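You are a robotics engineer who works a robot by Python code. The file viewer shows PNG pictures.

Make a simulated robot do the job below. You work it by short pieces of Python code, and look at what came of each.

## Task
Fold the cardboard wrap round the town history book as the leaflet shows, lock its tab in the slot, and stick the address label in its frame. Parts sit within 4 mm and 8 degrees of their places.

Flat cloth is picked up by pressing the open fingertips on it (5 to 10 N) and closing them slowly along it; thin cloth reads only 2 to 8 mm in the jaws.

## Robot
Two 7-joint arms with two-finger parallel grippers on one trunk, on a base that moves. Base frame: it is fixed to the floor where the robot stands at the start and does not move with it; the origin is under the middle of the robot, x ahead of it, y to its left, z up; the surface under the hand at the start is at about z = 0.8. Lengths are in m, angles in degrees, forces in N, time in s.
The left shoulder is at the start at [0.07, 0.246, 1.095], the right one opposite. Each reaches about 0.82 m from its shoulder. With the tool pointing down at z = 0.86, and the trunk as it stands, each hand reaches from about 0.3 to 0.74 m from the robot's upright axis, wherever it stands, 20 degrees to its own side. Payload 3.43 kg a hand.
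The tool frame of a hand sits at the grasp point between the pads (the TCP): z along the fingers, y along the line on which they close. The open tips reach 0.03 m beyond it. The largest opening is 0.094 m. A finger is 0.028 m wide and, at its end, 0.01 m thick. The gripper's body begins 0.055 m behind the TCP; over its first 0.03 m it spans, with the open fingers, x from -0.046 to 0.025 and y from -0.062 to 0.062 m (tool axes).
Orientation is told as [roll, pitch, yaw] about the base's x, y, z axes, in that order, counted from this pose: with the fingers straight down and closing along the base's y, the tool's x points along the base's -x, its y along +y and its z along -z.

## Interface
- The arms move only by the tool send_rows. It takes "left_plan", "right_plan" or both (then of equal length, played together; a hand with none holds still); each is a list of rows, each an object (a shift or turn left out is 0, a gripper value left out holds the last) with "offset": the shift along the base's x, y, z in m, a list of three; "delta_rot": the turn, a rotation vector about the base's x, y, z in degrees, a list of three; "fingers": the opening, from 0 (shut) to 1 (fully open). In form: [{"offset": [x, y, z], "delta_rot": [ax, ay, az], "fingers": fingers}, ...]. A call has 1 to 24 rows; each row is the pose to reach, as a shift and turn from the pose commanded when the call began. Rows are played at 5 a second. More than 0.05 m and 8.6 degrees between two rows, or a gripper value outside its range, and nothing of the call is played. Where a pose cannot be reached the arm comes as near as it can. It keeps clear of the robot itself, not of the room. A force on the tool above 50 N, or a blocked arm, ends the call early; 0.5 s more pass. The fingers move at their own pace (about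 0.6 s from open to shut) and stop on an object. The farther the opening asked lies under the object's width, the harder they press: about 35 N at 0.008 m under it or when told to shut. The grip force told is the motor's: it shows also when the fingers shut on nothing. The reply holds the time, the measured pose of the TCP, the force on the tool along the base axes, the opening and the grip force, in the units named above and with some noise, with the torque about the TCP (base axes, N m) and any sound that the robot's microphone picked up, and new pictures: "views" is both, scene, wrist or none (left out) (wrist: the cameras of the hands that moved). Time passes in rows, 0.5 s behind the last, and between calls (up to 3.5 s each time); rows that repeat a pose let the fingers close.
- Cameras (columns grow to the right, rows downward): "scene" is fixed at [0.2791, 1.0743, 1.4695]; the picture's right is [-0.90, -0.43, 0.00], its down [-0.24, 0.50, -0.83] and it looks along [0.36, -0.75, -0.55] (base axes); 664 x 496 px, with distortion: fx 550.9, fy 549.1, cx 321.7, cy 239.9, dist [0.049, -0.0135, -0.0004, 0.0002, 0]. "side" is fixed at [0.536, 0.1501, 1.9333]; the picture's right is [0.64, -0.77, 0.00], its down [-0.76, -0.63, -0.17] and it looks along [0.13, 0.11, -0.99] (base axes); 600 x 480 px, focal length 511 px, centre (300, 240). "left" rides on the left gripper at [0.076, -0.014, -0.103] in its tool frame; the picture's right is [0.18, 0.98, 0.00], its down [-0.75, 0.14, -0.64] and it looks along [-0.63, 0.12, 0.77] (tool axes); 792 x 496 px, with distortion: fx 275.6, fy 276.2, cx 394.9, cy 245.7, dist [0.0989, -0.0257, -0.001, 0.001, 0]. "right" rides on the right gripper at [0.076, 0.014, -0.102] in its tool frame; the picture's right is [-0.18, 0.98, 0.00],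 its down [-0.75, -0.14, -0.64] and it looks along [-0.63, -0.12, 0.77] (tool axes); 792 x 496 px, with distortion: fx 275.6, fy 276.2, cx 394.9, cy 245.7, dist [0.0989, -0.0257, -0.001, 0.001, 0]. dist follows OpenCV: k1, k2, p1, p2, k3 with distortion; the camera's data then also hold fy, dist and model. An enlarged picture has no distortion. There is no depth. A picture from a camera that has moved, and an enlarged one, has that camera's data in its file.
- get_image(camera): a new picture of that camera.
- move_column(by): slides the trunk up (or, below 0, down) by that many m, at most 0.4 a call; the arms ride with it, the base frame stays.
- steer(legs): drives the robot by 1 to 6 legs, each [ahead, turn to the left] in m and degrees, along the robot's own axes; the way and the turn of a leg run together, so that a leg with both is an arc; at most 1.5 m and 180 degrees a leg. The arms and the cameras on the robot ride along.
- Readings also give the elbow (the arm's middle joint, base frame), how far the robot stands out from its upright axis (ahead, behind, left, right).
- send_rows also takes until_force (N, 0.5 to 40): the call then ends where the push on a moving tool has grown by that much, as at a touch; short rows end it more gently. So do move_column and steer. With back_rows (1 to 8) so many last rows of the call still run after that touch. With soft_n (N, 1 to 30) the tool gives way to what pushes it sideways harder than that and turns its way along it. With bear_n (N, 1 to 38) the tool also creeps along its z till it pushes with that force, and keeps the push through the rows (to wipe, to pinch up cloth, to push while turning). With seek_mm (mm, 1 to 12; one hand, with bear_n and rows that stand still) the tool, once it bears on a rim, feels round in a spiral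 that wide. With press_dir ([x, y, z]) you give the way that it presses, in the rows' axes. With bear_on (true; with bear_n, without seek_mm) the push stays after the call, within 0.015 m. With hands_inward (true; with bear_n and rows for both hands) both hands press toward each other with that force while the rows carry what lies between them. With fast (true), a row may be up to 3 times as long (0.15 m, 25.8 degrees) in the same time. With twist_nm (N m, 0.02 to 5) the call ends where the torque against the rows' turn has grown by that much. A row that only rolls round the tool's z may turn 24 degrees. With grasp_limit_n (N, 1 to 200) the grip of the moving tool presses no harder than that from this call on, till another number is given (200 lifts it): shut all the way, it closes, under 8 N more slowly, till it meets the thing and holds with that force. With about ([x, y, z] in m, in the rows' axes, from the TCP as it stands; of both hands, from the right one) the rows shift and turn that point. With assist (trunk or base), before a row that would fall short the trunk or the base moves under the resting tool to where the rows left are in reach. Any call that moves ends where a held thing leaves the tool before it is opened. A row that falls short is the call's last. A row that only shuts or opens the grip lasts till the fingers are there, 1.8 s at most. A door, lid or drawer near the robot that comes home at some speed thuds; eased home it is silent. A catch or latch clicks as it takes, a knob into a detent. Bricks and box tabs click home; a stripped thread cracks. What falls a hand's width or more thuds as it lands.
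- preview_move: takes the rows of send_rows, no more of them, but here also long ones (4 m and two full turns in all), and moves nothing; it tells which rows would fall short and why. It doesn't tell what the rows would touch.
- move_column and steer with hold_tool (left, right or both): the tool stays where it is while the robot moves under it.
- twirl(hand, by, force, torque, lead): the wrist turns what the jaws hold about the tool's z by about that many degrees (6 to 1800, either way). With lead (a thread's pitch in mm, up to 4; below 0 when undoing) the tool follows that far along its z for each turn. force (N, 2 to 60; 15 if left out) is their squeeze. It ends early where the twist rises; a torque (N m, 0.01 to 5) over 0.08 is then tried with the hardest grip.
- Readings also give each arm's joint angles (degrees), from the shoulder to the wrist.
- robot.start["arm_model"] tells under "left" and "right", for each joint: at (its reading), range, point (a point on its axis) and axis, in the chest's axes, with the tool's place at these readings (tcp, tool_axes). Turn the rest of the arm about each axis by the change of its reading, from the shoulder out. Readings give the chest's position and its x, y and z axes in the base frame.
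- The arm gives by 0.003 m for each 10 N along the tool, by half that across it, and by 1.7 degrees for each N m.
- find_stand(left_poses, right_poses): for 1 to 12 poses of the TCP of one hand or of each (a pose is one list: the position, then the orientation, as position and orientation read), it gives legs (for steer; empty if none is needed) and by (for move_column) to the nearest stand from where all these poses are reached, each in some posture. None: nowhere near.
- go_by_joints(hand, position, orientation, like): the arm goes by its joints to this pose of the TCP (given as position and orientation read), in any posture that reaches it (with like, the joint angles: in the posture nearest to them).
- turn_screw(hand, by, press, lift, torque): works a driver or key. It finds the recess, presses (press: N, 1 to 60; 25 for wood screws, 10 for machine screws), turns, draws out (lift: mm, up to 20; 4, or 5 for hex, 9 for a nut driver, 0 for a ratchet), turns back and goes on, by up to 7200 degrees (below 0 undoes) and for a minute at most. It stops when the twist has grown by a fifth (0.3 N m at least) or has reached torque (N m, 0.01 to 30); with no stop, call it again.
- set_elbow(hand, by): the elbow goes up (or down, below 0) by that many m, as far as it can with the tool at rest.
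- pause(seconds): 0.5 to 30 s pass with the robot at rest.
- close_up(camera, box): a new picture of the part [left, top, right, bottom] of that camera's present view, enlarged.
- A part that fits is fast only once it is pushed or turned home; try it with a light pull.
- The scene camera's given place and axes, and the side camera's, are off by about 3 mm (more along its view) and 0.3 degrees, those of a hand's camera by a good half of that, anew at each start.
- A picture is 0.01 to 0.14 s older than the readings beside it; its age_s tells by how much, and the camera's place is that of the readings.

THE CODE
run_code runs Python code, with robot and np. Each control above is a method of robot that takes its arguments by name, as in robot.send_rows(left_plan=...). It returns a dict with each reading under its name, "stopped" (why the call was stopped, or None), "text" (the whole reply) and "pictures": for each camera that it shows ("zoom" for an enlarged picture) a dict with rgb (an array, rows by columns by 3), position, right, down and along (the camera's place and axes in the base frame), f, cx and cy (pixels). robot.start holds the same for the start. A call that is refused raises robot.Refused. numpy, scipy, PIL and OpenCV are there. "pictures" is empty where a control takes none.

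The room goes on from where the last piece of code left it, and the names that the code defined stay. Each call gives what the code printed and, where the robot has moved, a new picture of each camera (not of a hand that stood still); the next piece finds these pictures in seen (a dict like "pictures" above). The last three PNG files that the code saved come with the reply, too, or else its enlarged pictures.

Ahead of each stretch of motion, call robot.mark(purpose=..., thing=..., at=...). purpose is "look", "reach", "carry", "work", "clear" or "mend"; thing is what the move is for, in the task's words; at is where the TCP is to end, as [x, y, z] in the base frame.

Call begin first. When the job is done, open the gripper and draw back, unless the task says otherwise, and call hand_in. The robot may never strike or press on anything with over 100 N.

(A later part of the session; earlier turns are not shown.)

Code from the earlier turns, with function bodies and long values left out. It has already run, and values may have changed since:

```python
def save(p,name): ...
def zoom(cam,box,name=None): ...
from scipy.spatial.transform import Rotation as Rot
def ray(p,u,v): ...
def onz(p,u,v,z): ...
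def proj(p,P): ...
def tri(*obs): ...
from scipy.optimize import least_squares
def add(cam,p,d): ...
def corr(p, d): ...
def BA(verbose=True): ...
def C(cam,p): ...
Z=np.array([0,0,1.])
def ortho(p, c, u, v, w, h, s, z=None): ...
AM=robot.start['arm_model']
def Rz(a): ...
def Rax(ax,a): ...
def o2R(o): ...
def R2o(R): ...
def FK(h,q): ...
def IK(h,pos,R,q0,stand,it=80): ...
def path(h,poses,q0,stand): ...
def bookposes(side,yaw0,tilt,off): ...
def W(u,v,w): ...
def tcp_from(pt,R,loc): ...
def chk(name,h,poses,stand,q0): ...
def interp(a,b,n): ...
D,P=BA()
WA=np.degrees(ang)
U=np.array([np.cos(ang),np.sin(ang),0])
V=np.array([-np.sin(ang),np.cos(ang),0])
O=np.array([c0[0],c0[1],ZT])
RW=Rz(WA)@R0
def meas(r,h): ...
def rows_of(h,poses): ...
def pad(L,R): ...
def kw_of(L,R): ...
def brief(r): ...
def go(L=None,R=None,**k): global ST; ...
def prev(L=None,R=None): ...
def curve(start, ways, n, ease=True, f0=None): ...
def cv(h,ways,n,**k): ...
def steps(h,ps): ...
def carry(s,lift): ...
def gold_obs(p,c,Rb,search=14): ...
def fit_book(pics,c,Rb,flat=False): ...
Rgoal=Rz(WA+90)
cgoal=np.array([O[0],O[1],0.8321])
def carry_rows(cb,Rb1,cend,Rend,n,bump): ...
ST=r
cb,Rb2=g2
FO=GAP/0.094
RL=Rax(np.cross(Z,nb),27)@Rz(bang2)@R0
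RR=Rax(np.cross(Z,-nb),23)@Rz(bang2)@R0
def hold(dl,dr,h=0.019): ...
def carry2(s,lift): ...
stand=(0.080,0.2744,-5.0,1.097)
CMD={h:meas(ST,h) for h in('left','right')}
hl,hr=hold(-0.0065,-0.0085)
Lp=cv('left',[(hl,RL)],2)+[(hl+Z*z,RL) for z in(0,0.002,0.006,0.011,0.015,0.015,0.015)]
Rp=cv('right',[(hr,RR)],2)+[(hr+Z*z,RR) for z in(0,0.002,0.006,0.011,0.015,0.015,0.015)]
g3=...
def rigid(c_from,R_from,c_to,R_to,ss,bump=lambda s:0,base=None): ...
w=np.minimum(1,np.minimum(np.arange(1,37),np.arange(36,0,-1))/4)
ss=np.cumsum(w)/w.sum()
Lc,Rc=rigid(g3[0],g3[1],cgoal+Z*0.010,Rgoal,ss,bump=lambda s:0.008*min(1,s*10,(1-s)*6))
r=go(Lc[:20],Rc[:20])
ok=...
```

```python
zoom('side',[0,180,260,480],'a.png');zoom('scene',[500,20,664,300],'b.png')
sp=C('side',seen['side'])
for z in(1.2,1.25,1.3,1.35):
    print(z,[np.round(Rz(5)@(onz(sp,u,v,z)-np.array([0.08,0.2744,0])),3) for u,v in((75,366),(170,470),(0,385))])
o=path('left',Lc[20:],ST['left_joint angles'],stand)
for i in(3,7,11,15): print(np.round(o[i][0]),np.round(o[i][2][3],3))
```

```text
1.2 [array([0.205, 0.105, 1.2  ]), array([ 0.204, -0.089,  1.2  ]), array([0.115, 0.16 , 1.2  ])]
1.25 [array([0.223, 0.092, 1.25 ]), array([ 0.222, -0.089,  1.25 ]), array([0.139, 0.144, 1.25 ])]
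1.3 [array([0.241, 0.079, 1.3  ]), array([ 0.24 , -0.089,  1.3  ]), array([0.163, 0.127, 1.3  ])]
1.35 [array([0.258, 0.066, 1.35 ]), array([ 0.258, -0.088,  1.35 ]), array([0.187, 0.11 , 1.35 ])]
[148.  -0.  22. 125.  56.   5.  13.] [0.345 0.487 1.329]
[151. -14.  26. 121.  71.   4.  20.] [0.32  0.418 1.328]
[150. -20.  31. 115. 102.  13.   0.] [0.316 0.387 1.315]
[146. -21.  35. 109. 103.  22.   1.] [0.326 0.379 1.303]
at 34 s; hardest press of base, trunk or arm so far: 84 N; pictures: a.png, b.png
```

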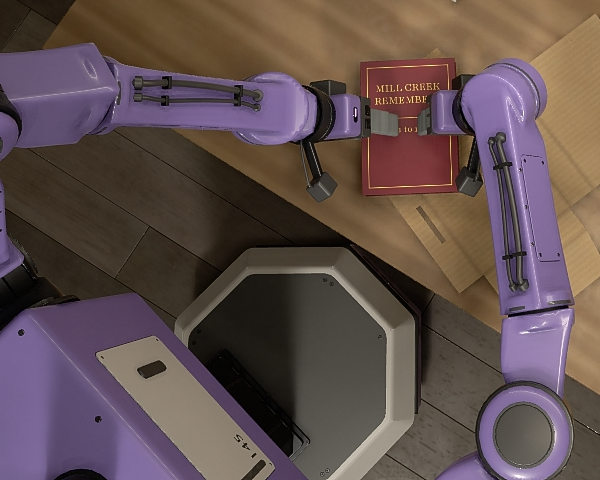

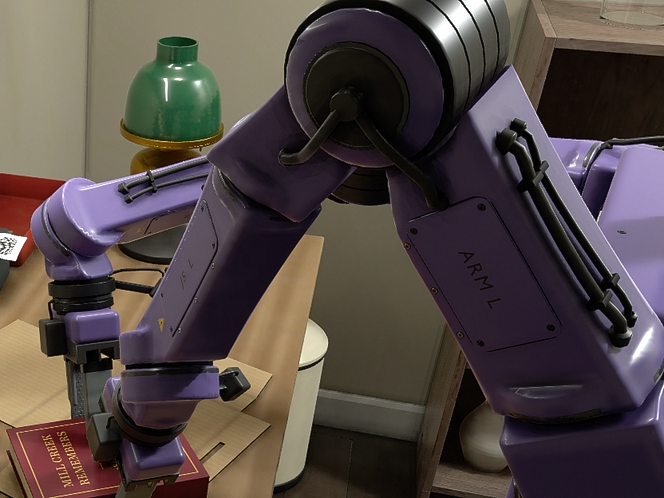

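```python
def chest_clear(h,q):
    _,_,pts,axs=FK(h,q);sg=1 if h=='left' else -1
    sh,el=pts[1],pts[3];best=9
    for s in np.linspace(0.35,1,10):
        p=sh+(el-sh)*s;x,y,z=p[0],sg*p[1],p[2]
        d_side=(x-0.222)*0.53+(y-0.092)*0.848;d_top=z-0.153;d_front=x-0.222
        ds=np.array([d_side,d_top,d_front]);d=np.linalg.norm(np.maximum(ds,0)) if (ds>0).sum()>1 and d_top>0 else ds.max()
        best=min(best,d-0.06)
    return round(float(best),3)
def swivel(h,pose,q,dirn,n=10,step=6):
    out=[]
    q=np.array(q,float)
    for k in range(n):
        p,Rc,pts,axs=FK(h,q);J=np.r_[np.cross(axs,p-pts).T,axs.T];nv=np.linalg.svd(J)[2][-1]
        dz=FK(h,q+nv)[2][3][2]-pts[3][2];nv*=np.sign(dz)*dirn
        q,e,P_=IK(h,pose[0],pose[1],q+nv*step,stand);out.append((q.copy(),e,P_))
    return out
print('accident',chest_clear('left',[146.7,-16.1,13.6,106.9,23.2,-41.1,-18.2]),'now',chest_clear('left',ST['left_joint angles']))
for a in swivel('left',Lc[19],ST['left_joint angles'],-1,n=12,step=12):
    o=path('left',Lc[20:],a[0],stand)
    print(np.round(a[0]),np.round(a[2][3],2),'-> end',np.round(o[-1][0]),np.round(o[-1][2][3],2),min(chest_clear('left',b[0]) for b in o))
```

```text
accident -0.003 now 0.029
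[148.   8.  15. 126.  40.  -2.  14.] [0.35 0.53 1.33] -> end [152. -22.  32. 110. -45. -14. 171.] [0.31 0.38 1.32] -0.03
[148.   9.  15. 126.  31.  -2.  22.] [0.35 0.53 1.33] -> end [152. -22.  32. 110. -45. -14. 171.] [0.31 0.38 1.32] -0.03
[148.   9.  16. 126.  23.  -2.  30.] [0.35 0.54 1.33] -> end [152. -22.  32. 110. -45. -14. 171.] [0.31 0.38 1.32] -0.03
[148.   9.  16. 126.  14.  -2.  39.] [0.35 0.54 1.33] -> end [152. -22.  32. 110. -45. -14. 171.] [0.31 0.38 1.32] -0.03
[148.   9.  16. 126.   6.  -2.  47.] [0.35 0.54 1.33] -> end [152. -22.  32. 110. -45. -14. 171.] [0.31 0.38 1.32] -0.03
[148.  10.  16. 126.  -3.  -2.  56.] [0.35 0.54 1.33] -> end [152. -22.  32. 110. -45. -14. 171.] [0.31 0.38 1.32] -0.03
[148.  10.  16. 126. -12.  -2.  64.] [0.35 0.54 1.32] -> end [152. -22.  32. 110. -45. -14. 171.] [0.31 0.38 1.32] -0.03
[148.  10.  16. 126. -20.  -2.  73.] [0.35 0.54 1.32] -> end [152. -22.  32. 110. -45. -14. 171.] [0.31 0.38 1.32] -0.03
[148.  10.  16. 126. -29.  -2.  81.] [0.35 0.54 1.32] -> end [152. -22.  32. 110. -45. -14. 171.] [0.31 0.38 1.32] -0.03
[148.  11.  16. 126. -37.  -2.  89.] [0.35 0.54 1.32] -> end [152. -22.  32. 110. -45. -14. 171.] [0.31 0.38 1.32] -0.03
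[148.  11.  16. 126. -46.  -2.  98.] [0.35 0.55 1.32] -> end [152. -22.  32. 110. -45. -14. 171.] [0.31 0.38 1.32] -0.03
[147.  12.  17. 126. -54.  -3. 106.] [0.35 0.55 1.32] -> end [152. -22.  32. 110. -45. -14. 171.] [0.31 0.38 1.32] -0.029
at 34 s; hardest press of base, trunk or arm so far: 84 N; pictures: none, as the robot has not moved
```

```python
def IKe(h,pose,q0,ez=None,j2=None):
    x,y,hd,zc_=stand;Rb=Rz(hd);pos=Rb.T@(pose[0]-np.array([x,y,zc_]));R=Rb.T@pose[1];rg=np.array(AM[h]['range'])
    def res(q):
        p,Rc,pts,_=FK(h,q)
        return np.r_[(p-pos)*100,30*Rot.from_matrix(R@Rc.T).as_rotvec(),(pts[3][2]+zc_-ez)*10 if ez else (q[1]-j2)*0.05,(q-q0)*2e-4]
    s=least_squares(res,np.clip(q0,rg[:,0]+.1,rg[:,1]-.1),bounds=(rg[:,0],rg[:,1]));q=s.x
    return q,np.linalg.norm(s.fun[:6])/100,Rb@FK(h,q)[2][3]+np.array([x,y,zc_])
q=np.array(ST['left_joint angles'])
for ez in np.arange(1.325,1.17,-0.015):
    q,e,el=IKe('left',Lc[19],q,ez=ez)
    o=path('left',Lc[20:],q,stand)
    print(np.round(q),np.round(el,2),'-> end',np.round(o[-1][0]),np.round(o[-1][2][3],2),min(chest_clear('left',b[0]) for b in o))
```

```text
[148.   9.  16. 126.  14.  -2.  39.] [0.35 0.54 1.33] -> end [152. -22.  32. 110. -45. -14. 171.] [0.31 0.38 1.32] -0.03
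[145.  18.  20. 126. -81.  -9. 132.] [0.36 0.58 1.31] -> end [152. -22.  32. 110. -45. -14. 171.] [0.31 0.38 1.32] -0.029
[143.  24.  23. 126. -85. -16. 136.] [0.36 0.6  1.3 ] -> end [  21.   -9.  138.  109. -138. -136.  171.] [0.29 0.44 0.84] -0.007
[140.  29.  26. 126. -87. -21. 137.] [0.37 0.62 1.28] -> end [  21.   -9.  138.  109. -138. -136.  171.] [0.29 0.44 0.84] -0.007
[138.  33.  29. 126. -87. -26. 138.] [0.37 0.64 1.27] -> end [  21.   -9.  138.  109. -138. -136.  171.] [0.29 0.44 0.84] -0.007
[135.  37.  32. 126. -88. -31. 138.] [0.37 0.66 1.25] -> end [  21.   -9.  138.  109. -138. -136.  171.] [0.29 0.44 0.84] -0.007
[132.  40.  35. 126. -89. -35. 138.] [0.37 0.67 1.24] -> end [  21.   -9.  138.  109. -138. -136.  171.] [0.29 0.44 0.84] -0.007
[129.  43.  39. 126. -89. -39. 139.] [0.37 0.68 1.22] -> end [  21.   -9.  138.  109. -138. -136.  171.] [0.29 0.44 0.84] -0.007
[126.  46.  43. 126. -89. -43. 139.] [0.38 0.69 1.21] -> end [  21.   -9.  138.  109. -138. -136.  171.] [0.29 0.44 0.84] -0.007
[122.  49.  46. 126. -90. -46. 139.] [0.38 0.7  1.19] -> end [  21.   -9.  138.  109. -138. -136.  171.] [0.29 0.44 0.84] -0.007
[118.  51.  51. 126. -90. -50. 139.] [0.37 0.71 1.18] -> end [  21.   -9.  138.  109. -138. -136.  171.] [0.29 0.44 0.84] -0.007
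at 34 s; hardest press of base, trunk or arm so far: 84 N; pictures: none, as the robot has not moved
```

```python
r=go(Lc[20:24],Rc[20:24])
q=np.array(ST['left_joint angles']);print('clear',chest_clear('left',q))
for ez in np.arange(1.32,1.17,-0.015):
    q,e,el=IKe('left',Lc[23],q,ez=ez)
    o=path('left',Lc[24:],q,stand)
    print(np.round(q),np.round(el,2),'-> end',np.round(o[-1][0]),np.round(o[-1][2][3],2),min(chest_clear('left',b[0]) for b in o))
```

```text
t 35.3 stopped None
left [0.5427 0.3185 0.8708] [-26.5, -0.6, 51.1] err mm [-3.3  5.1 -4.9] deg 1.4 F [-10.7, 8.9, -3.6] M [0.32, 0.27, 0.01] gap 0.0463 6.7 q [148.8, -2.1, 20.9, 125.5, 57.6, 2.8, 13.5]
right [0.6275 0.2485 0.8752] [20.7, -0.9, 51.1] err mm [ 4.8 -3.1 -1.6] deg 1.4 F [10.3, -7.2, -2.1] M [-0.39, -0.26, 0.0] gap 0.0456 6.8 q [88.7, 6.5, 83.6, 55.5, -34.0, -104.0, 23.4]
  > left joints allow a turn about the tool's z of: [280.0, -290.0]
  > right joints allow a turn about the tool's z of: [180.0, -220.0]
  > hardest press of base, trunk or arm so far: 84 N
  > stops so far: 1
clear 0.016
[145.   7.  25. 125.  71.  11. -10.] [0.36 0.52 1.32] -> end [137. -10.  41. 109.  84.  37.   2.] [0.37 0.43 1.29] 0.007
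[142.  14.  28. 125.  72.  19. -20.] [0.37 0.55 1.31] -> end [133.  -6.  44. 109.  78.  43.   1.] [0.39 0.44 1.28] 0.017
[139.  19.  31. 125.  70.  25. -25.] [0.38 0.57 1.29] -> end [130.  -2.  46. 109.  73.  48.  -1.] [0.4  0.46 1.27] 0.023
[136.  23.  34. 125.  68.  31. -29.] [0.39 0.59 1.28] -> end [127.   0.  49. 109.  69.  52.  -3.] [0.41 0.47 1.26] 0.029
[133.  27.  38. 125.  66.  35. -33.] [0.39 0.61 1.26] -> end [124.   3.  51. 109.  65.  56.  -5.] [0.42 0.48 1.24] 0.034
[130.  30.  41. 125.  64.  40. -36.] [0.4  0.62 1.25] -> end [121.   5.  53. 109.  62.  60.  -7.] [0.43 0.49 1.23] 0.039
[126.  33.  44. 125.  62.  44. -38.] [0.4  0.64 1.23] -> end [118.   7.  56. 109.  59.  63.  -8.] [0.43 0.5  1.22] 0.043
[123.  36.  47. 125.  60.  47. -41.] [0.4  0.65 1.22] -> end [115.   9.  58. 109.  56.  67. -11.] [0.44 0.51 1.21] 0.046
[120.  38.  51. 125.  58.  51. -44.] [0.4  0.66 1.2 ] -> end [112.  11.  60. 109.  53.  70. -13.] [0.45 0.52 1.19] 0.049
[116.  41.  54. 125.  56.  55. -46.] [0.4  0.66 1.19] -> end [110.  12.  63. 109.  50.  74. -15.] [0.45 0.52 1.18] 0.052
[112.  43.  58. 125.  53.  58. -48.] [0.4  0.67 1.17] -> end [107.  14.  65. 109.  46.  77. -17.] [0.45 0.53 1.17] 0.054
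at 35 s; hardest press of base, trunk or arm so far: 84 N; pictures: scene, right, left, side
```

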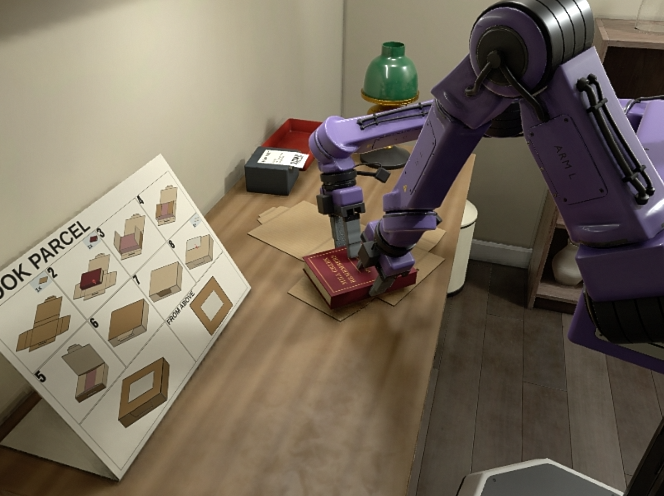

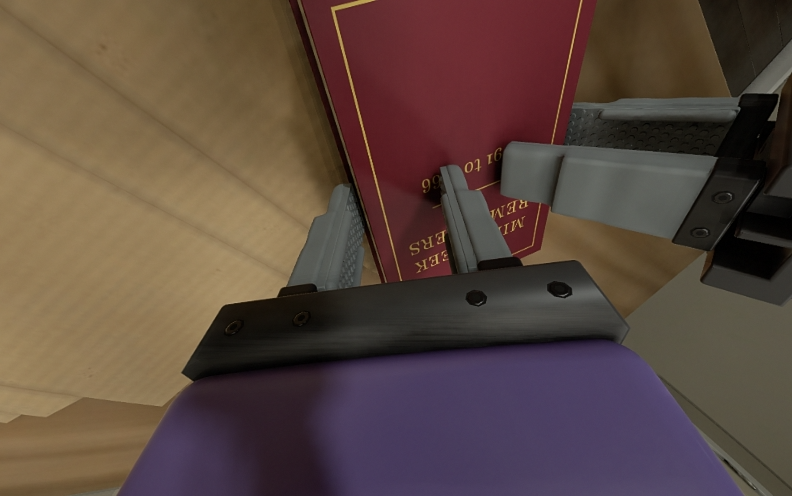

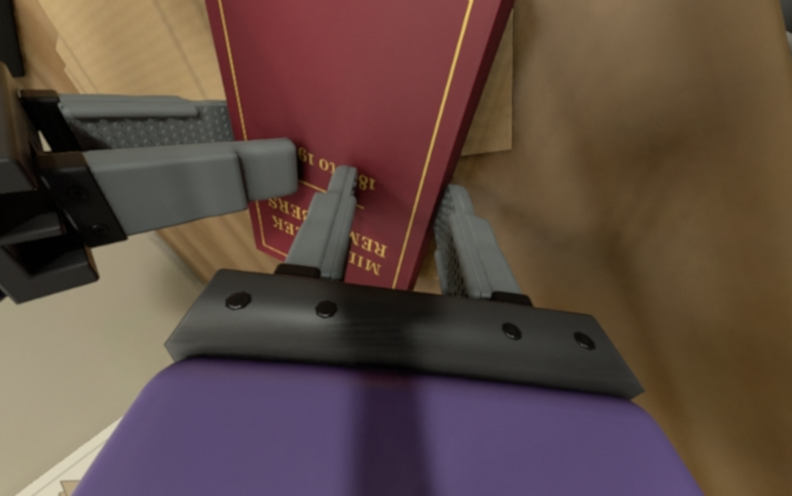

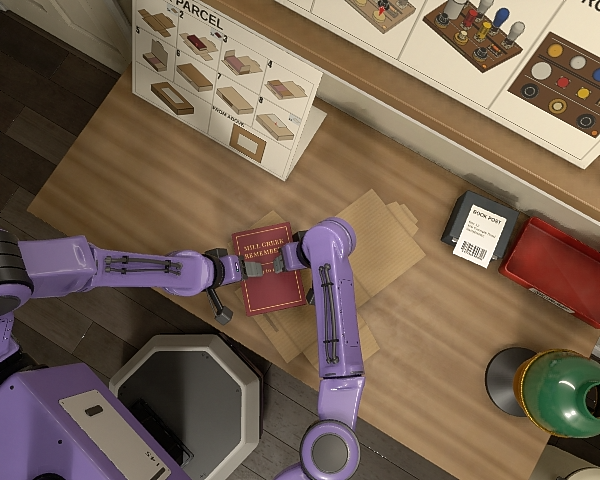

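```python
r=robot.set_elbow(hand='left',by=-0.08);ST=r;brief(r);print(r['left_elbow'],r['chest position'])
q=np.array(ST['left_joint angles'])
o=path('left',Lc[24:],q,stand);print('-> end',np.round(o[-1][0]),min(chest_clear('left',b[0]) for b in o))
prev(Lc[24:],Rc[24:])
```

```text
t 36.7 stopped None
left [0.5428 0.3182 0.8708] [-26.4, -0.6, 51.4] err mm [-3.2  4.8 -4.9] deg 1.5 F [-10.5, 10.2, -3.1] M [0.39, 0.34, 0.01] gap 0.0463 7.4 q [129.8, 29.8, 40.2, 125.4, 65.4, 40.2, -36.4]
right [0.6278 0.2486 0.8752] [21.0, -0.7, 51.2] err mm [ 5.1 -3.  -1.6] deg 1.1 F [11.7, -8.8, -2.3] M [-0.36, -0.33, 0.07] gap 0.0458 7.0 q [88.7, 6.4, 83.6, 55.2, -33.7, -104.3, 23.3]
  > hardest press of base, trunk or arm so far: 84 N
  > stops so far: 1
[0.3946, 0.6248, 1.2478] [0.0801, 0.2751, 1.0969]
-> end [121.   5.  53. 109.  62.  60.  -6.] 0.038
every row is in reach
at 37 s; hardest press of base, trunk or arm so far: 84 N; pictures: scene, side
```

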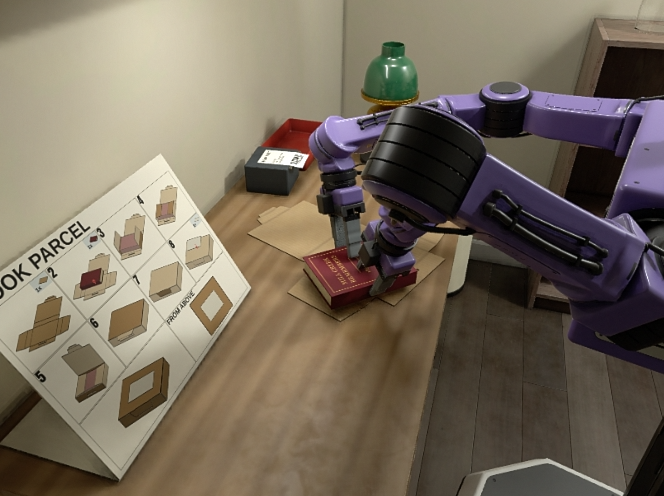

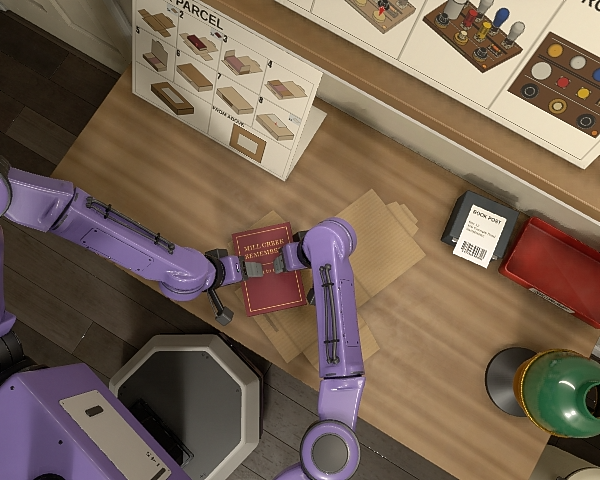

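```python
robot.mark(purpose='carry',thing='town history book',at=Lc[-1][0].tolist())
r=go(Lc[24:],Rc[24:]);print('clear',chest_clear('left',r['left_joint angles']))
pics=[C('side',zoom('side',[230,220,380,370],'a.png')),C('right',robot.get_image(camera='right')['pictures']['right'])]
zc_=C('scene',zoom('scene',[280,190,450,320],'b.png'))
g4=fit_book(pics[:1]+[zc_],cgoal+Z*0.008,Rgoal)
print((g4[0]-cgoal)@np.array([U,V,Z]).T*1000,WA+90)
```

```text
t 39.9 stopped None
left [0.5372 0.2036 0.8641] [-26.9, -0.7, 76.2] err mm [-5.   1.2 -3.5] deg 1.6 F [-15.3, 3.2, -2.7] M [0.16, 0.51, -0.06] gap 0.0462 7.9 q [121.0, 5.3, 53.7, 109.6, 63.7, 60.2, -7.9]
right [0.6428 0.1757 0.8684] [20.8, -0.9, 76.0] err mm [ 4.9 -3.2 -1.2] deg 0.9 F [15.7, -3.0, -2.1] M [-0.18, -0.49, 0.04] gap 0.0459 6.5 q [87.7, 7.0, 84.2, 46.8, -30.7, -119.9, -0.3]
  > left joints allow a turn about the tool's z of: [170.0, -280.0]
  > right joints allow a turn about the tool's z of: [200.0, -200.0]
  > hardest press of base, trunk or arm so far: 84 N
  > stops so far: 1
clear 0.039
n [70, 60] rms 0.23 [0.5911 0.1912 0.8413] [-1.9969  0.1606 75.6457]
[ 1.589  -1.6463  9.2204] 76.6190157683301
at 40 s; hardest press of base, trunk or arm so far: 84 N; pictures: scene, right, left, side, a.png, b.png
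```

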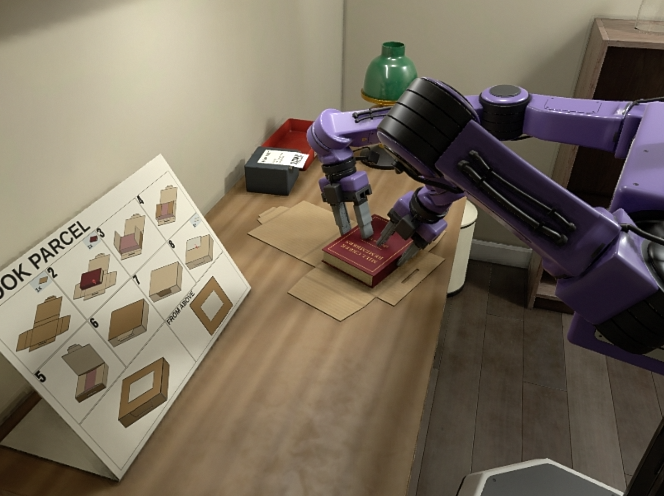

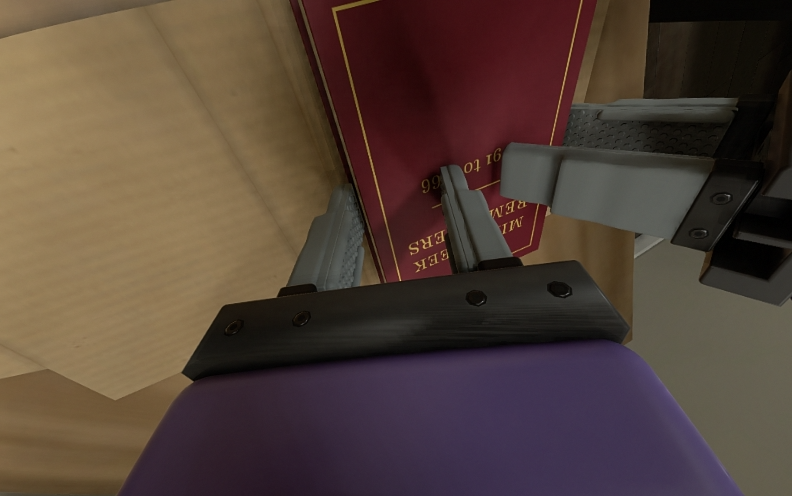

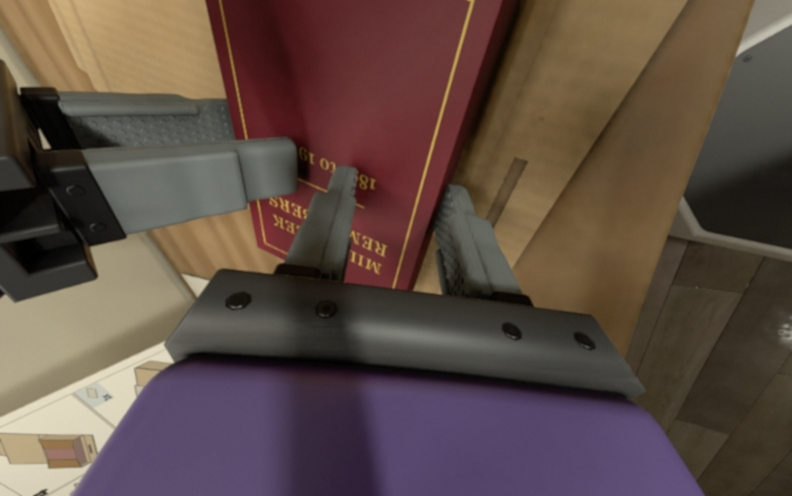

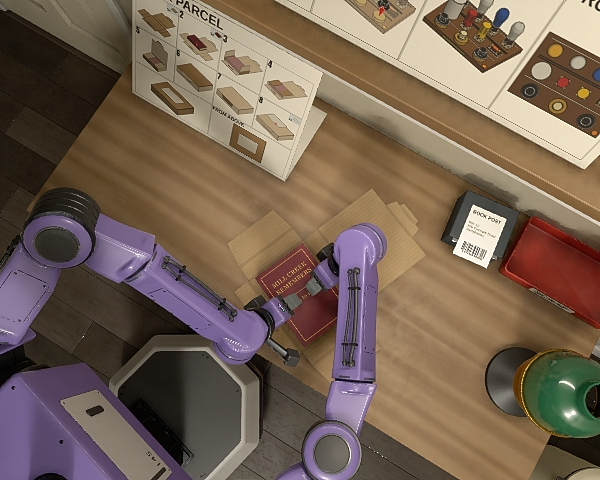

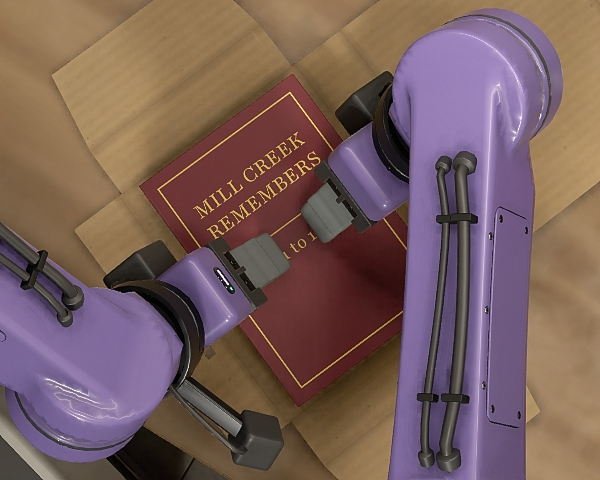

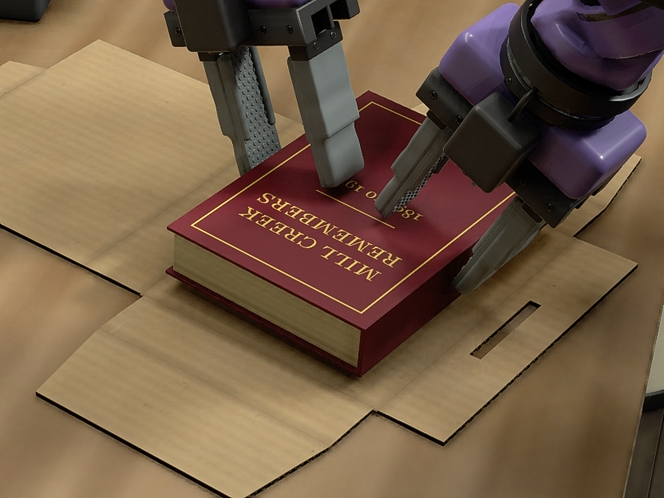

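```python
Ld,Rd=rigid(g4[0],g4[1],cgoal,Rgoal,[0.4,0.8,1,1,1,1,1],bump=lambda s:0)
zz=[0.002,0.004,0.003,0.0005,-0.001,-0.001,-0.001]
Ld=[(p+Z*z,R_) for (p,R_),z in zip(Ld,zz)];Rd=[(p+Z*z,R_) for (p,R_),z in zip(Rd,zz)]
robot.mark(purpose='carry',thing='town history book',at=Ld[-1][0].tolist())
r=go(Ld,Rd)
g5=fit_book([C('side',zoom('side',[230,220,380,370])),C('scene',zoom('scene',[280,190,450,320],'b.png'))],cgoal,Rgoal)
print((g5[0]-cgoal)@np.array([U,V,Z]).T*1000,WA+90)
```

```text
t 41.4 stopped None
left [0.5364 0.2047 0.856 ] [-25.1, -0.8, 77.1] err mm [-5.4  1.5 -3.2] deg 1.3 F [-16.6, 4.3, 0.0] M [0.26, 0.57, -0.02] gap 0.0462 7.8 q [119.8, 4.9, 53.6, 108.3, 65.5, 60.6, -9.2]
right [0.6423 0.1789 0.8577] [22.4, -1.2, 76.8] err mm [ 4.5 -2.5  0. ] deg 1.4 F [17.8, -5.0, -1.3] M [-0.02, -0.63, 0.01] gap 0.0462 9.2 q [86.4, 4.8, 84.0, 42.8, -29.5, -121.1, -2.4]
  > left joints allow a turn about the tool's z of: [170.0, -280.0]
  > right joints allow a turn about the tool's z of: [200.0, -190.0]
  > hardest press of base, trunk or arm so far: 84 N
  > stops so far: 1
n [69, 61] rms 0.26 [0.5899 0.1932 0.8326] [-0.452  -0.0046 76.6415]
[0.004  0.0742 0.5412] 76.6190157683301
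at 41 s; hardest press of base, trunk or arm so far: 84 N; pictures: scene, right, left, side, b.png
```

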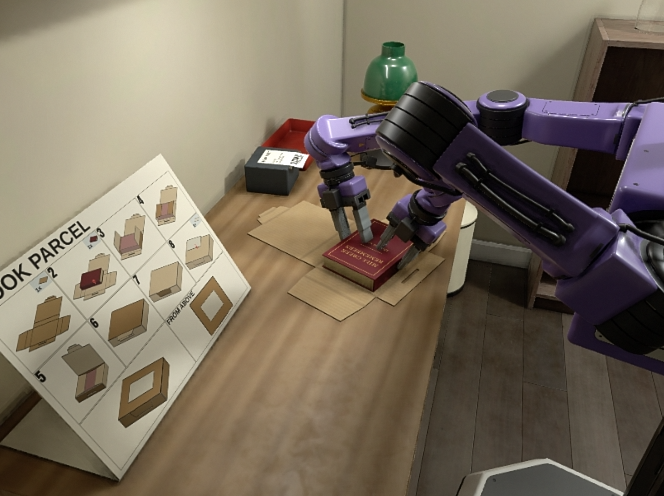

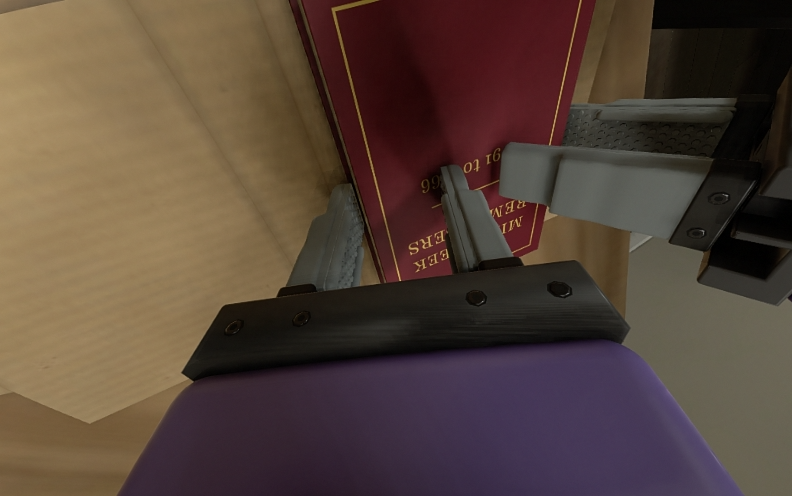

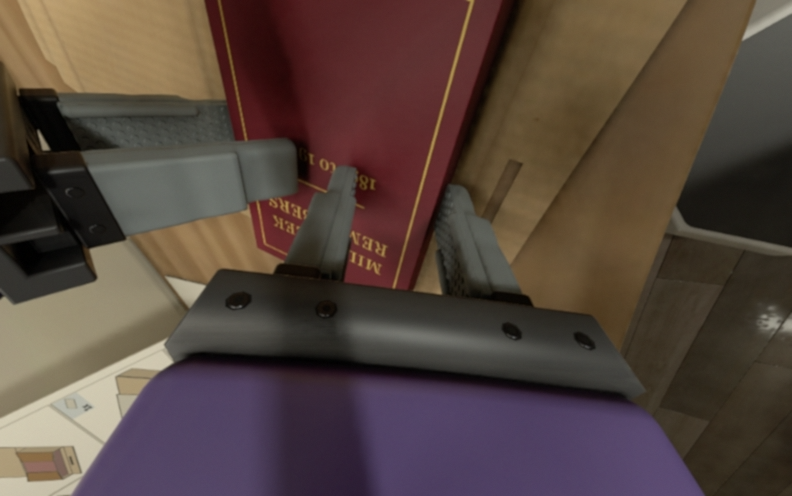

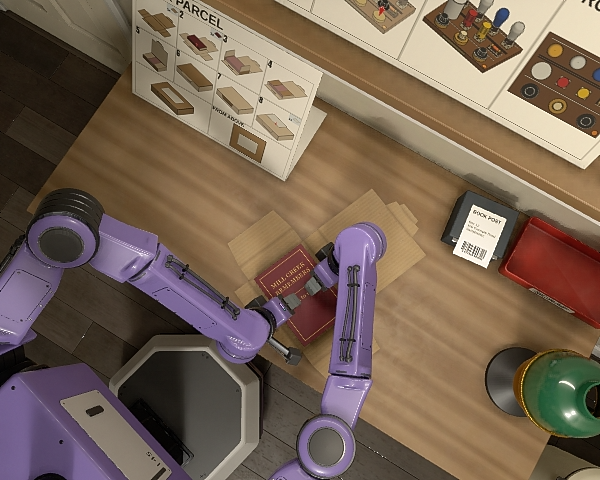

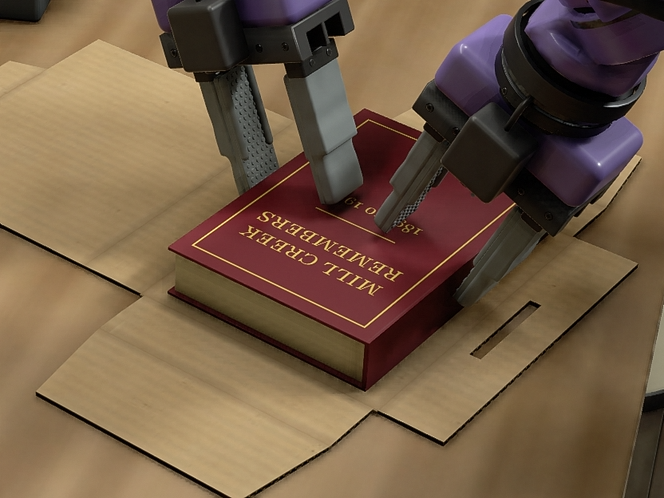

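```python
def Rside(h,a):
    return Rax(U,-a if h=='left' else a)@RW
def padpose(h,v,w,a,gap,u=0):
    # outer finger's pad tip edge at |V|=v, height w
    sg=1 if h=='left' else -1;R_=Rside(h,a)
    return (tcp_from(W(u,sg*v,w),R_,[0,sg*gap/2,0.03]),R_,gap/0.094)
G1=0.056;A1=6
(pl,Rl),(pr,Rr)=CMD['left'],CMD['right']
L1=[(pl-U*d+Z*z,Rl) for d,z in((0.004,0),(0.009,0.001),(0.014,0.004),(0.017,0.014))]
R1=[(pr+U*d+Z*z,Rr) for d,z in((0.004,0),(0.009,0.001),(0.014,0.004),(0.017,0.014))]
eL=padpose('left',200,6,A1,G1);eR=padpose('right',200,6,A1,G1)
def mid(a,b,s): return Rot.from_rotvec(Rot.from_matrix(b@a.T).as_rotvec()*s).as_matrix()@a
L2=curve(L1[-1],[(W(-62,45,92),mid(Rl,eL[1],.3)),(W(-15,150,75),mid(Rl,eL[1],.82),eL[2]),eL],16,f0=FO)
R2=curve(R1[-1],[(W(58,-45,92),mid(Rr,eR[1],.3)),(W(15,-150,75),mid(Rr,eR[1],.82),eR[2]),eR],16,f0=FO)
print(steps('left',L1+L2),steps('right',R1+R2));prev(L1+L2,R1+R2)
o=path('left',[a[:2] for a in L1+L2],ST['left_joint angles'],stand);print(min(chest_clear('left',b[0]) for b in o),np.round(o[-1][0]))
o=path('right',[a[:2] for a in R1+R2],ST['right_joint angles'],stand);print(min(chest_clear('right',b[0]) for b in o),np.round(o[-1][0]),o[-1][2][3])
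```

```text
(np.float64(0.0174), np.float64(6.3)) (np.float64(0.0174), np.float64(6.2))
every row is in reach
0.039 [ 112.   28.   48.   89.  100.   67. -161.]
0.033 [101.  53.  65. 106. -62. -80.  81.] [ 0.3033 -0.208   1.1236]
at 41 s; hardest press of base, trunk or arm so far: 84 N; pictures: scene, side
```

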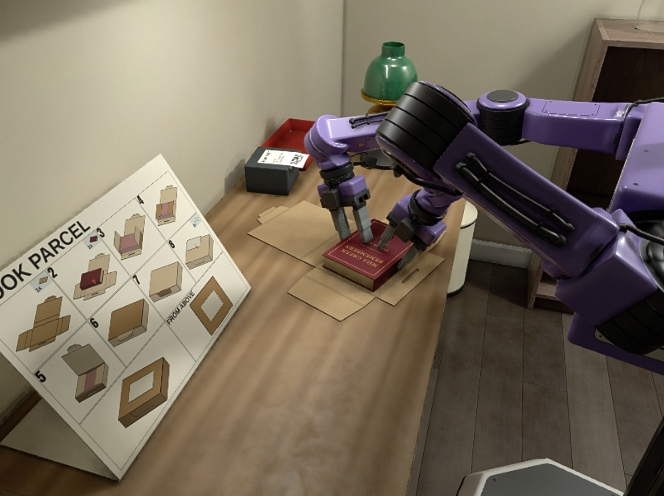

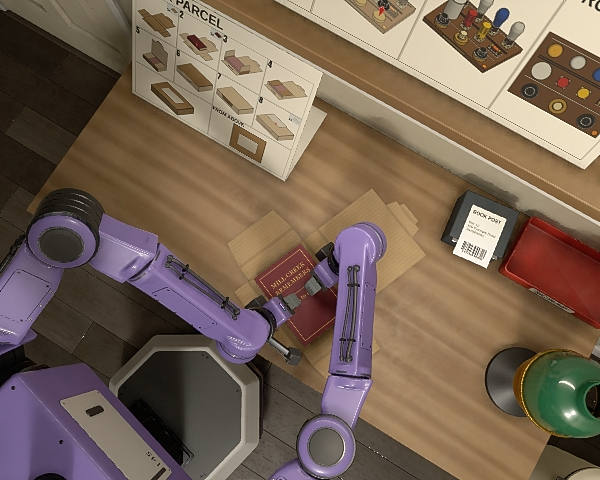

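```python
def chain(h,ways,q0,start,n=5):
    a=start;res=[]
    for b in ways:
        o=path(h,interp(a[:2],b[:2],n),q0,stand);q0=o[-1][0];a=b
        print('  ',np.round(q0),'err',round(max(x[1] for x in o),3),'chest',min(chest_clear(h,x[0]) for x in o),'el',np.round(o[-1][2][3],2))
    return q0
ways=[padpose('left',176,43,15,G1),padpose('left',205,10,35,0.0),padpose('left',105,30,35,0),padpose('left',60,45,25,0),(W(170,85,30),Rax(V,-20)@Rside('left',8))]
print('flipped');chain('left',ways,[112,28,48,89,100,67,-161],eL)
qn=IK('left',eL[0],eL[1],[128,-3,13,87,19,-48,9],stand)[0]
print('normal',np.round(qn));chain('left',ways,qn,eL)
qa=path('left',[a[:2] for a in L1+L2[:5]],ST['left_joint angles'],stand)[-1][0];print(np.round(qa))
Rb_=Rz(-5);ch=np.array([0.08,0.2744,1.097])
qh=IK('left',eL[0]+Z*0.06,eL[1],qn,stand)[0]
for s in np.linspace(0,1,9):
    q=qa+(qh-qa)*s;p,Rm,_,_=FK('left',q);p=Rb_@p+ch;print(np.round((p-O)@np.array([U,V,Z]).T*1000),np.round(R2o(Rb_@Rm)),chest_clear('left',q))
```

```text
flipped
   [ 112.   32.   54.   90.  105.   69. -166.] err 0.0 chest 0.072 el [0.43 0.63 1.18]
   [  73.   50.   96.   84.   90.   81. -171.] err 0.079 chest 0.079 el [0.39 0.7  1.04]
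   [  77.   41.   93.   88.   89.   75. -171.] err 0.063 chest 0.083 el [0.42 0.66 1.05]
   [  84.   32.   89.   89.   80.   80. -159.] err 0.0 chest 0.077 el [0.44 0.62 1.07]
   [  84.    4.   82.   42.   70.   69. -169.] err 0.0 chest 0.041 el [0.46 0.48 1.06]
normal [130.  -6.   9.  89.  17. -47.  11.]
   [134.   1.  13.  90.  21. -52.   9.] err 0.0 chest 0.026 el [0.4  0.49 1.28]
   [120.  23.  17.  83.  25. -58.  -8.] err 0.0 chest 0.04 el [0.43 0.6  1.21]
   [123.  14.  22.  88.  26. -50.  -3.] err 0.0 chest 0.054 el [0.43 0.55 1.23]
   [129.   0.  21.  89.  25. -48.   8.] err 0.0 chest 0.032 el [0.41 0.48 1.26]
   [104. -17.   7.  42.  15. -47.  18.] err 0.0 chest 0.015 el [0.44 0.4  1.14]
[125.  19.  51. 115.  77.  53. -49.]
[-62.  47.  92.] [-20.  -4.  49.] 0.056
[-19.  41.  94.] [-30.  -6.  45.] 0.052
[12. 35. 99.] [-38.  -8.  39.] 0.048
[ 30.  31. 103.] [-42. -10.  30.] 0.044
[ 35.  34. 102.] [-41. -12.  21.] 0.039
[32. 47. 97.] [-37. -12.  10.] 0.035
[23. 75. 91.] [-29. -10.  -0.] 0.03
[ 11. 118.  90.] [-19.  -6.  -8.] 0.026
[ -0. 175.  99.] [ -6.  -0. -13.] 0.021
at 41 s; hardest press of base, trunk or arm so far: 84 N; pictures: none, as the robot has not moved
```

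```python
FL=np.diag([-1.,-1,1])
def flip(p): return (p[0],p[1]@FL)+tuple(p[2:])
eLf=flip(eL)
L2=curve(L1[-1],[(W(-62,50,92),mid(Rl,eLf[1],.22)),(W(-15,150,75),mid(Rl,eLf[1],.8),eL[2]),eLf],16,f0=FO)
o=path('left',[a[:2] for a in L1+L2],ST['left_joint angles'],stand);print(min(chest_clear('left',b[0]) for b in o),np.round(o[-1][0]))
chain('left',[flip(w_) for w_ in ways]+[(W(-70,70,60),Rax(V,-20)@Rz(90)@RW)],o[-1][0],eLf)
print(steps('left',L1+L2));prev(L1+L2,R1+R2)
```

```text
0.039 [108.  30.  54.  89.  93.  71.  19.]
   [108.  35.  59.  90.  99.  72.  15.] err 0.0 chest 0.076 el [0.43 0.63 1.16]
   [ 94.  48.  66.  83. 114.  69. -10.] err 0.0 chest 0.081 el [0.4  0.69 1.1 ]
   [ 96.  39.  68.  88. 113.  62.   6.] err 0.0 chest 0.083 el [0.43 0.65 1.11]
   [103.  28.  64.  89. 106.  63.  20.] err 0.0 chest 0.073 el [0.44 0.6  1.14]
   [93.  1. 59. 42. 97. 59. 12.] err 0.0 chest 0.038 el [0.46 0.47 1.1 ]
   [126.  15.  46. 117.  73.  52. -15.] err 0.0 chest 0.049 el [0.42 0.55 1.25]
(np.float64(0.0178), np.float64(6.4))
every row is in reach
at 41 s; hardest press of base, trunk or arm so far: 84 N; pictures: scene, side
```

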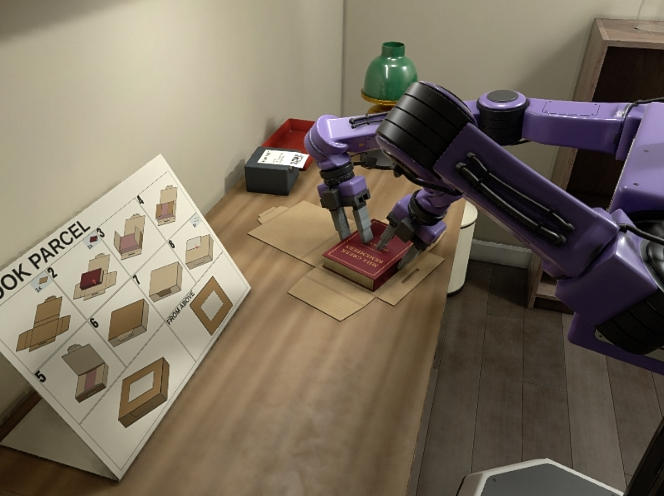

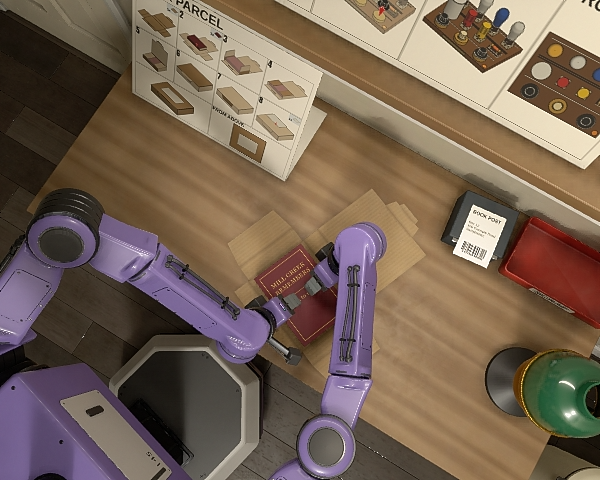

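```python
robot.mark(purpose='clear',thing='town history book',at=L1[-1][0].tolist())
r=go(L1,R1)
if not r['stopped']:
    robot.mark(purpose='reach',thing='side flaps of the cardboard wrap',at=eLf[0].tolist())
    r=go(L2,R2)
zl_=zoom('left',[150,60,650,340],'a.png');zr_=zoom('right',[150,60,650,340],'b.png')
g6=fit_book([C('side',zoom('side',[230,220,380,370],'c.png'))],cgoal,Rgoal,flat=True)
print((g6[0]-cgoal)@np.array([U,V,Z]).T*1000,WA+90)
```

```text
t 42.7 stopped None
left [0.5265 0.2077 0.8721] [-26.4, -0.8, 77.1] err mm [ 1.3  0.5 -1.1] deg 0.2 F [-0.8, 0.6, -0.5] M [-0.03, -0.02, 0.01] gap 0.0441 0.0 q [122.4, 6.1, 54.7, 111.7, 64.7, 61.9, -7.4]
right [0.6552 0.1771 0.8697] [23.7, -1.2, 77.1] err mm [ 0.9 -0.3 -2. ] deg 0.6 F [0.0, 0.3, -0.1] M [0.0, 0.0, -0.01] gap 0.0437 0.1 q [87.0, -1.0, 83.9, 31.1, -25.0, -127.2, -4.2]
  > left joints allow a turn about the tool's z of: [170.0, -280.0]
  > right joints allow a turn about the tool's z of: [190.0, -180.0]
  > hardest press of base, trunk or arm so far: 84 N
  > stops so far: 1
t 46.3 stopped None
left [0.6323 0.3639 0.8339] [6.1, -0.2, 166.7] err mm [ 1.8  0.2 -1.9] deg 0.2 F [0.0, -0.5, -0.3] M [-0.02, 0.0, 0.0] gap 0.0566 0.1 q [107.2, 30.6, 55.0, 88.5, 92.2, 72.4, 18.8]
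right [0.5499 0.0233 0.8363] [6.2, -0.2, -13.3] err mm [0.5 0.7 0.5] deg 0.3 F [0.5, 0.1, -0.4] M [-0.01, 0.01, 0.02] gap 0.0557 0.0 q [100.5, 53.3, 66.2, 106.4, -62.1, -80.6, 81.6]
  > left joints allow a turn about the tool's z of: [190.0, -150.0]
  > right joints allow a turn about the tool's z of: [180.0, -260.0]
  > hardest press of base, trunk or arm so far: 84 N
  > stops so far: 1
n [100] rms 0.3 [0.5908 0.194  0.8321] [ 0.      0.0001 76.982 ]
[ 0.6352  1.0243 -0.0006] 76.6190157683301
at 46 s; hardest press of base, trunk or arm so far: 84 N; pictures: scene, right, left, side, a.png, b.png, c.png
```

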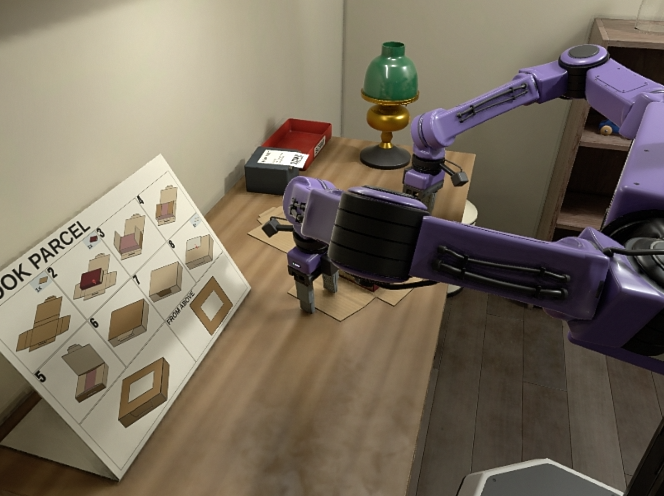

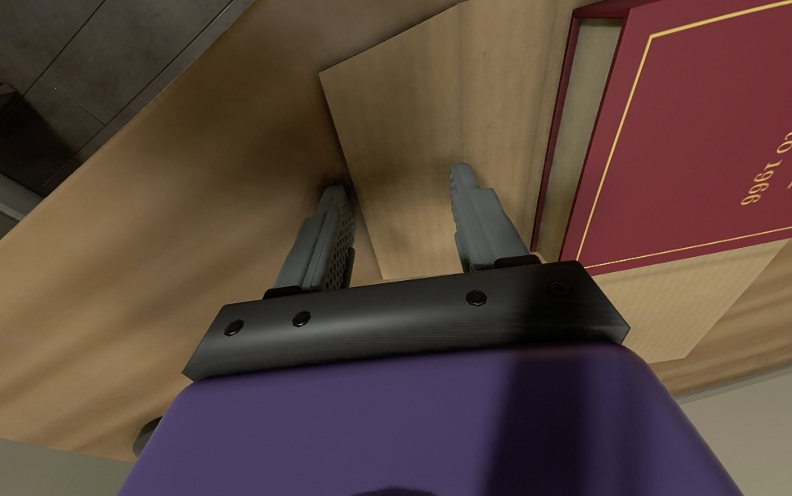

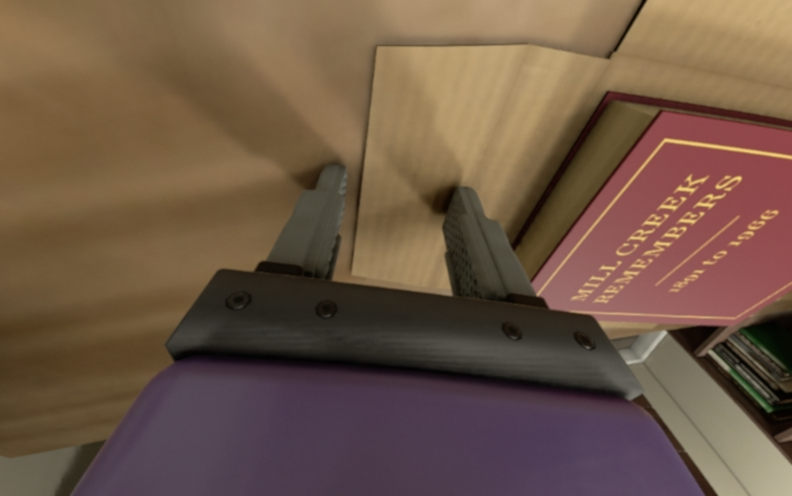

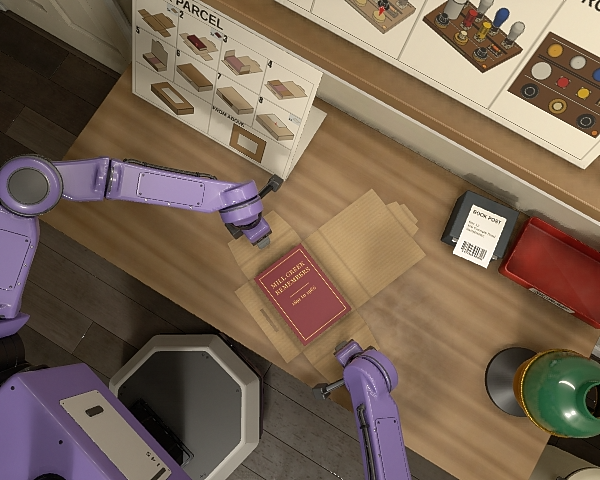

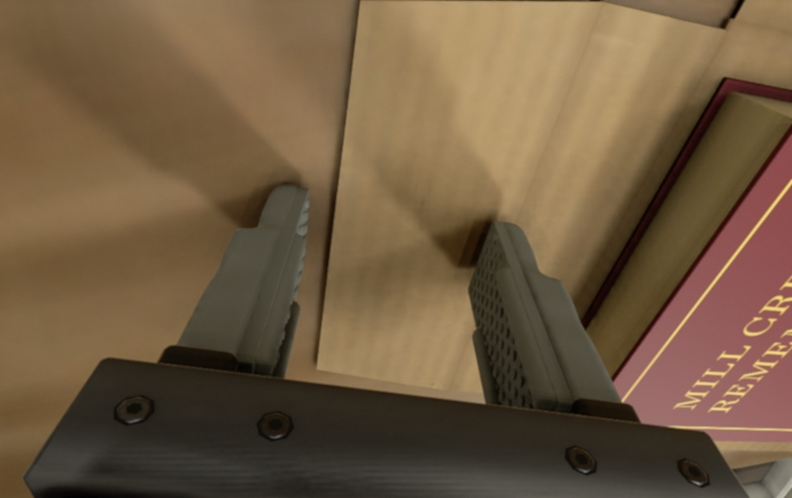

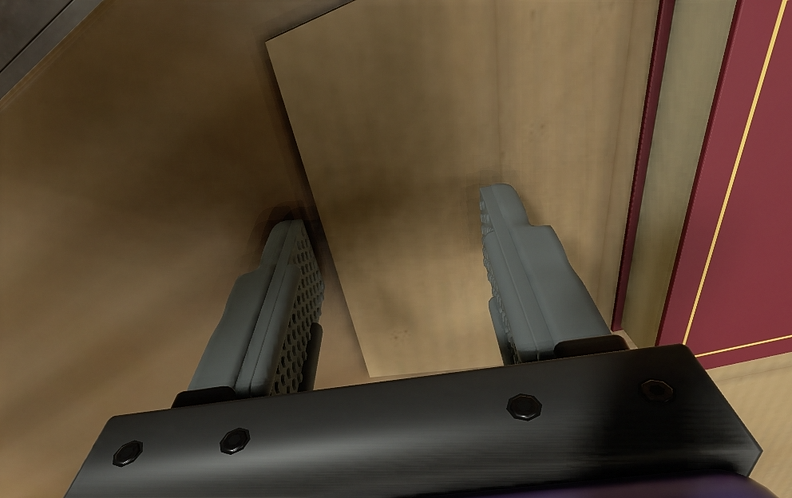

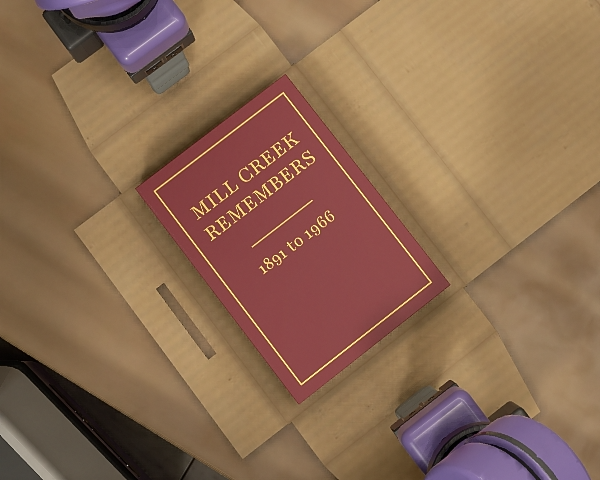

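```python
def uvw(p): return np.round((np.array(p)-O)@np.array([U,V,Z]).T*1000,1)
for h,pts in(('left',((377,45),(351,274))),('right',((319,72),(383,279)))):
    p=C(h,seen[h])
    for z in(0.798,0.800,0.802):
        a,b=[uvw(onz(p,*q,z)) for q in pts];print(h,z,a,b,round(float(np.linalg.norm(a-b)),1))
    pm,Rm=meas(ST,h);g=ST[h+'_finger_gap']
    print('pad edges',[uvw(pm+Rm@np.array([0,s*g/2,0.03])) for s in(1,-1)])
    for s in(1,-1): print([np.round(proj(p,pm+Rm@np.array([x,s*g/2,0.03]))[0]) for x in(0.013,-0.013)])
print(np.linalg.norm(P['Lfar']-P['Lnear']),np.linalg.norm(P['Rfar']-P['Rnear']),uvw(P['Lfar']),uvw(P['Lnear']),uvw(P['Rfar']),uvw(P['Rnear']))
```

```text
left 0.798 [ 62.2 191.8   1. ] [-70.2 191.9   1. ] 132.4
left 0.8 [ 62.4 191.9   3. ] [-68.1 192.1   3. ] 130.5
left 0.802 [ 62.6 192.1   5. ] [-66.  192.2   5. ] 128.6
pad edges [array([  1.7, 144.6,  10.1]), array([  1.6, 200.9,   4.1])]
[array([454., 180.]), array([440., 221.])]
[array([346., 162.]), array([343., 206.])]
right 0.798 [ -63.9 -193.1    1. ] [  67.5 -193.2    1. ] 131.4
right 0.8 [ -64.1 -192.8    3. ] [  65.4 -192.9    3. ] 129.5
right 0.802 [ -64.4 -192.5    5. ] [  63.4 -192.6    5. ] 127.8
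pad edges [array([   0.4, -143.6,   12.5]), array([   0.5, -198.9,    6.5])]
[array([446., 171.]), array([449., 213.])]
[array([343., 189.]), array([356., 227.])]
0.1271689146950919 0.1275191468758894 [ 63.6 194.2   3.2] [-63.6 193.6   3. ] [  63.5 -194.     3.1] [ -64.  -193.8    2.9]
at 46 s; hardest press of base, trunk or arm so far: 84 N; pictures: none, as the robot has not moved
```

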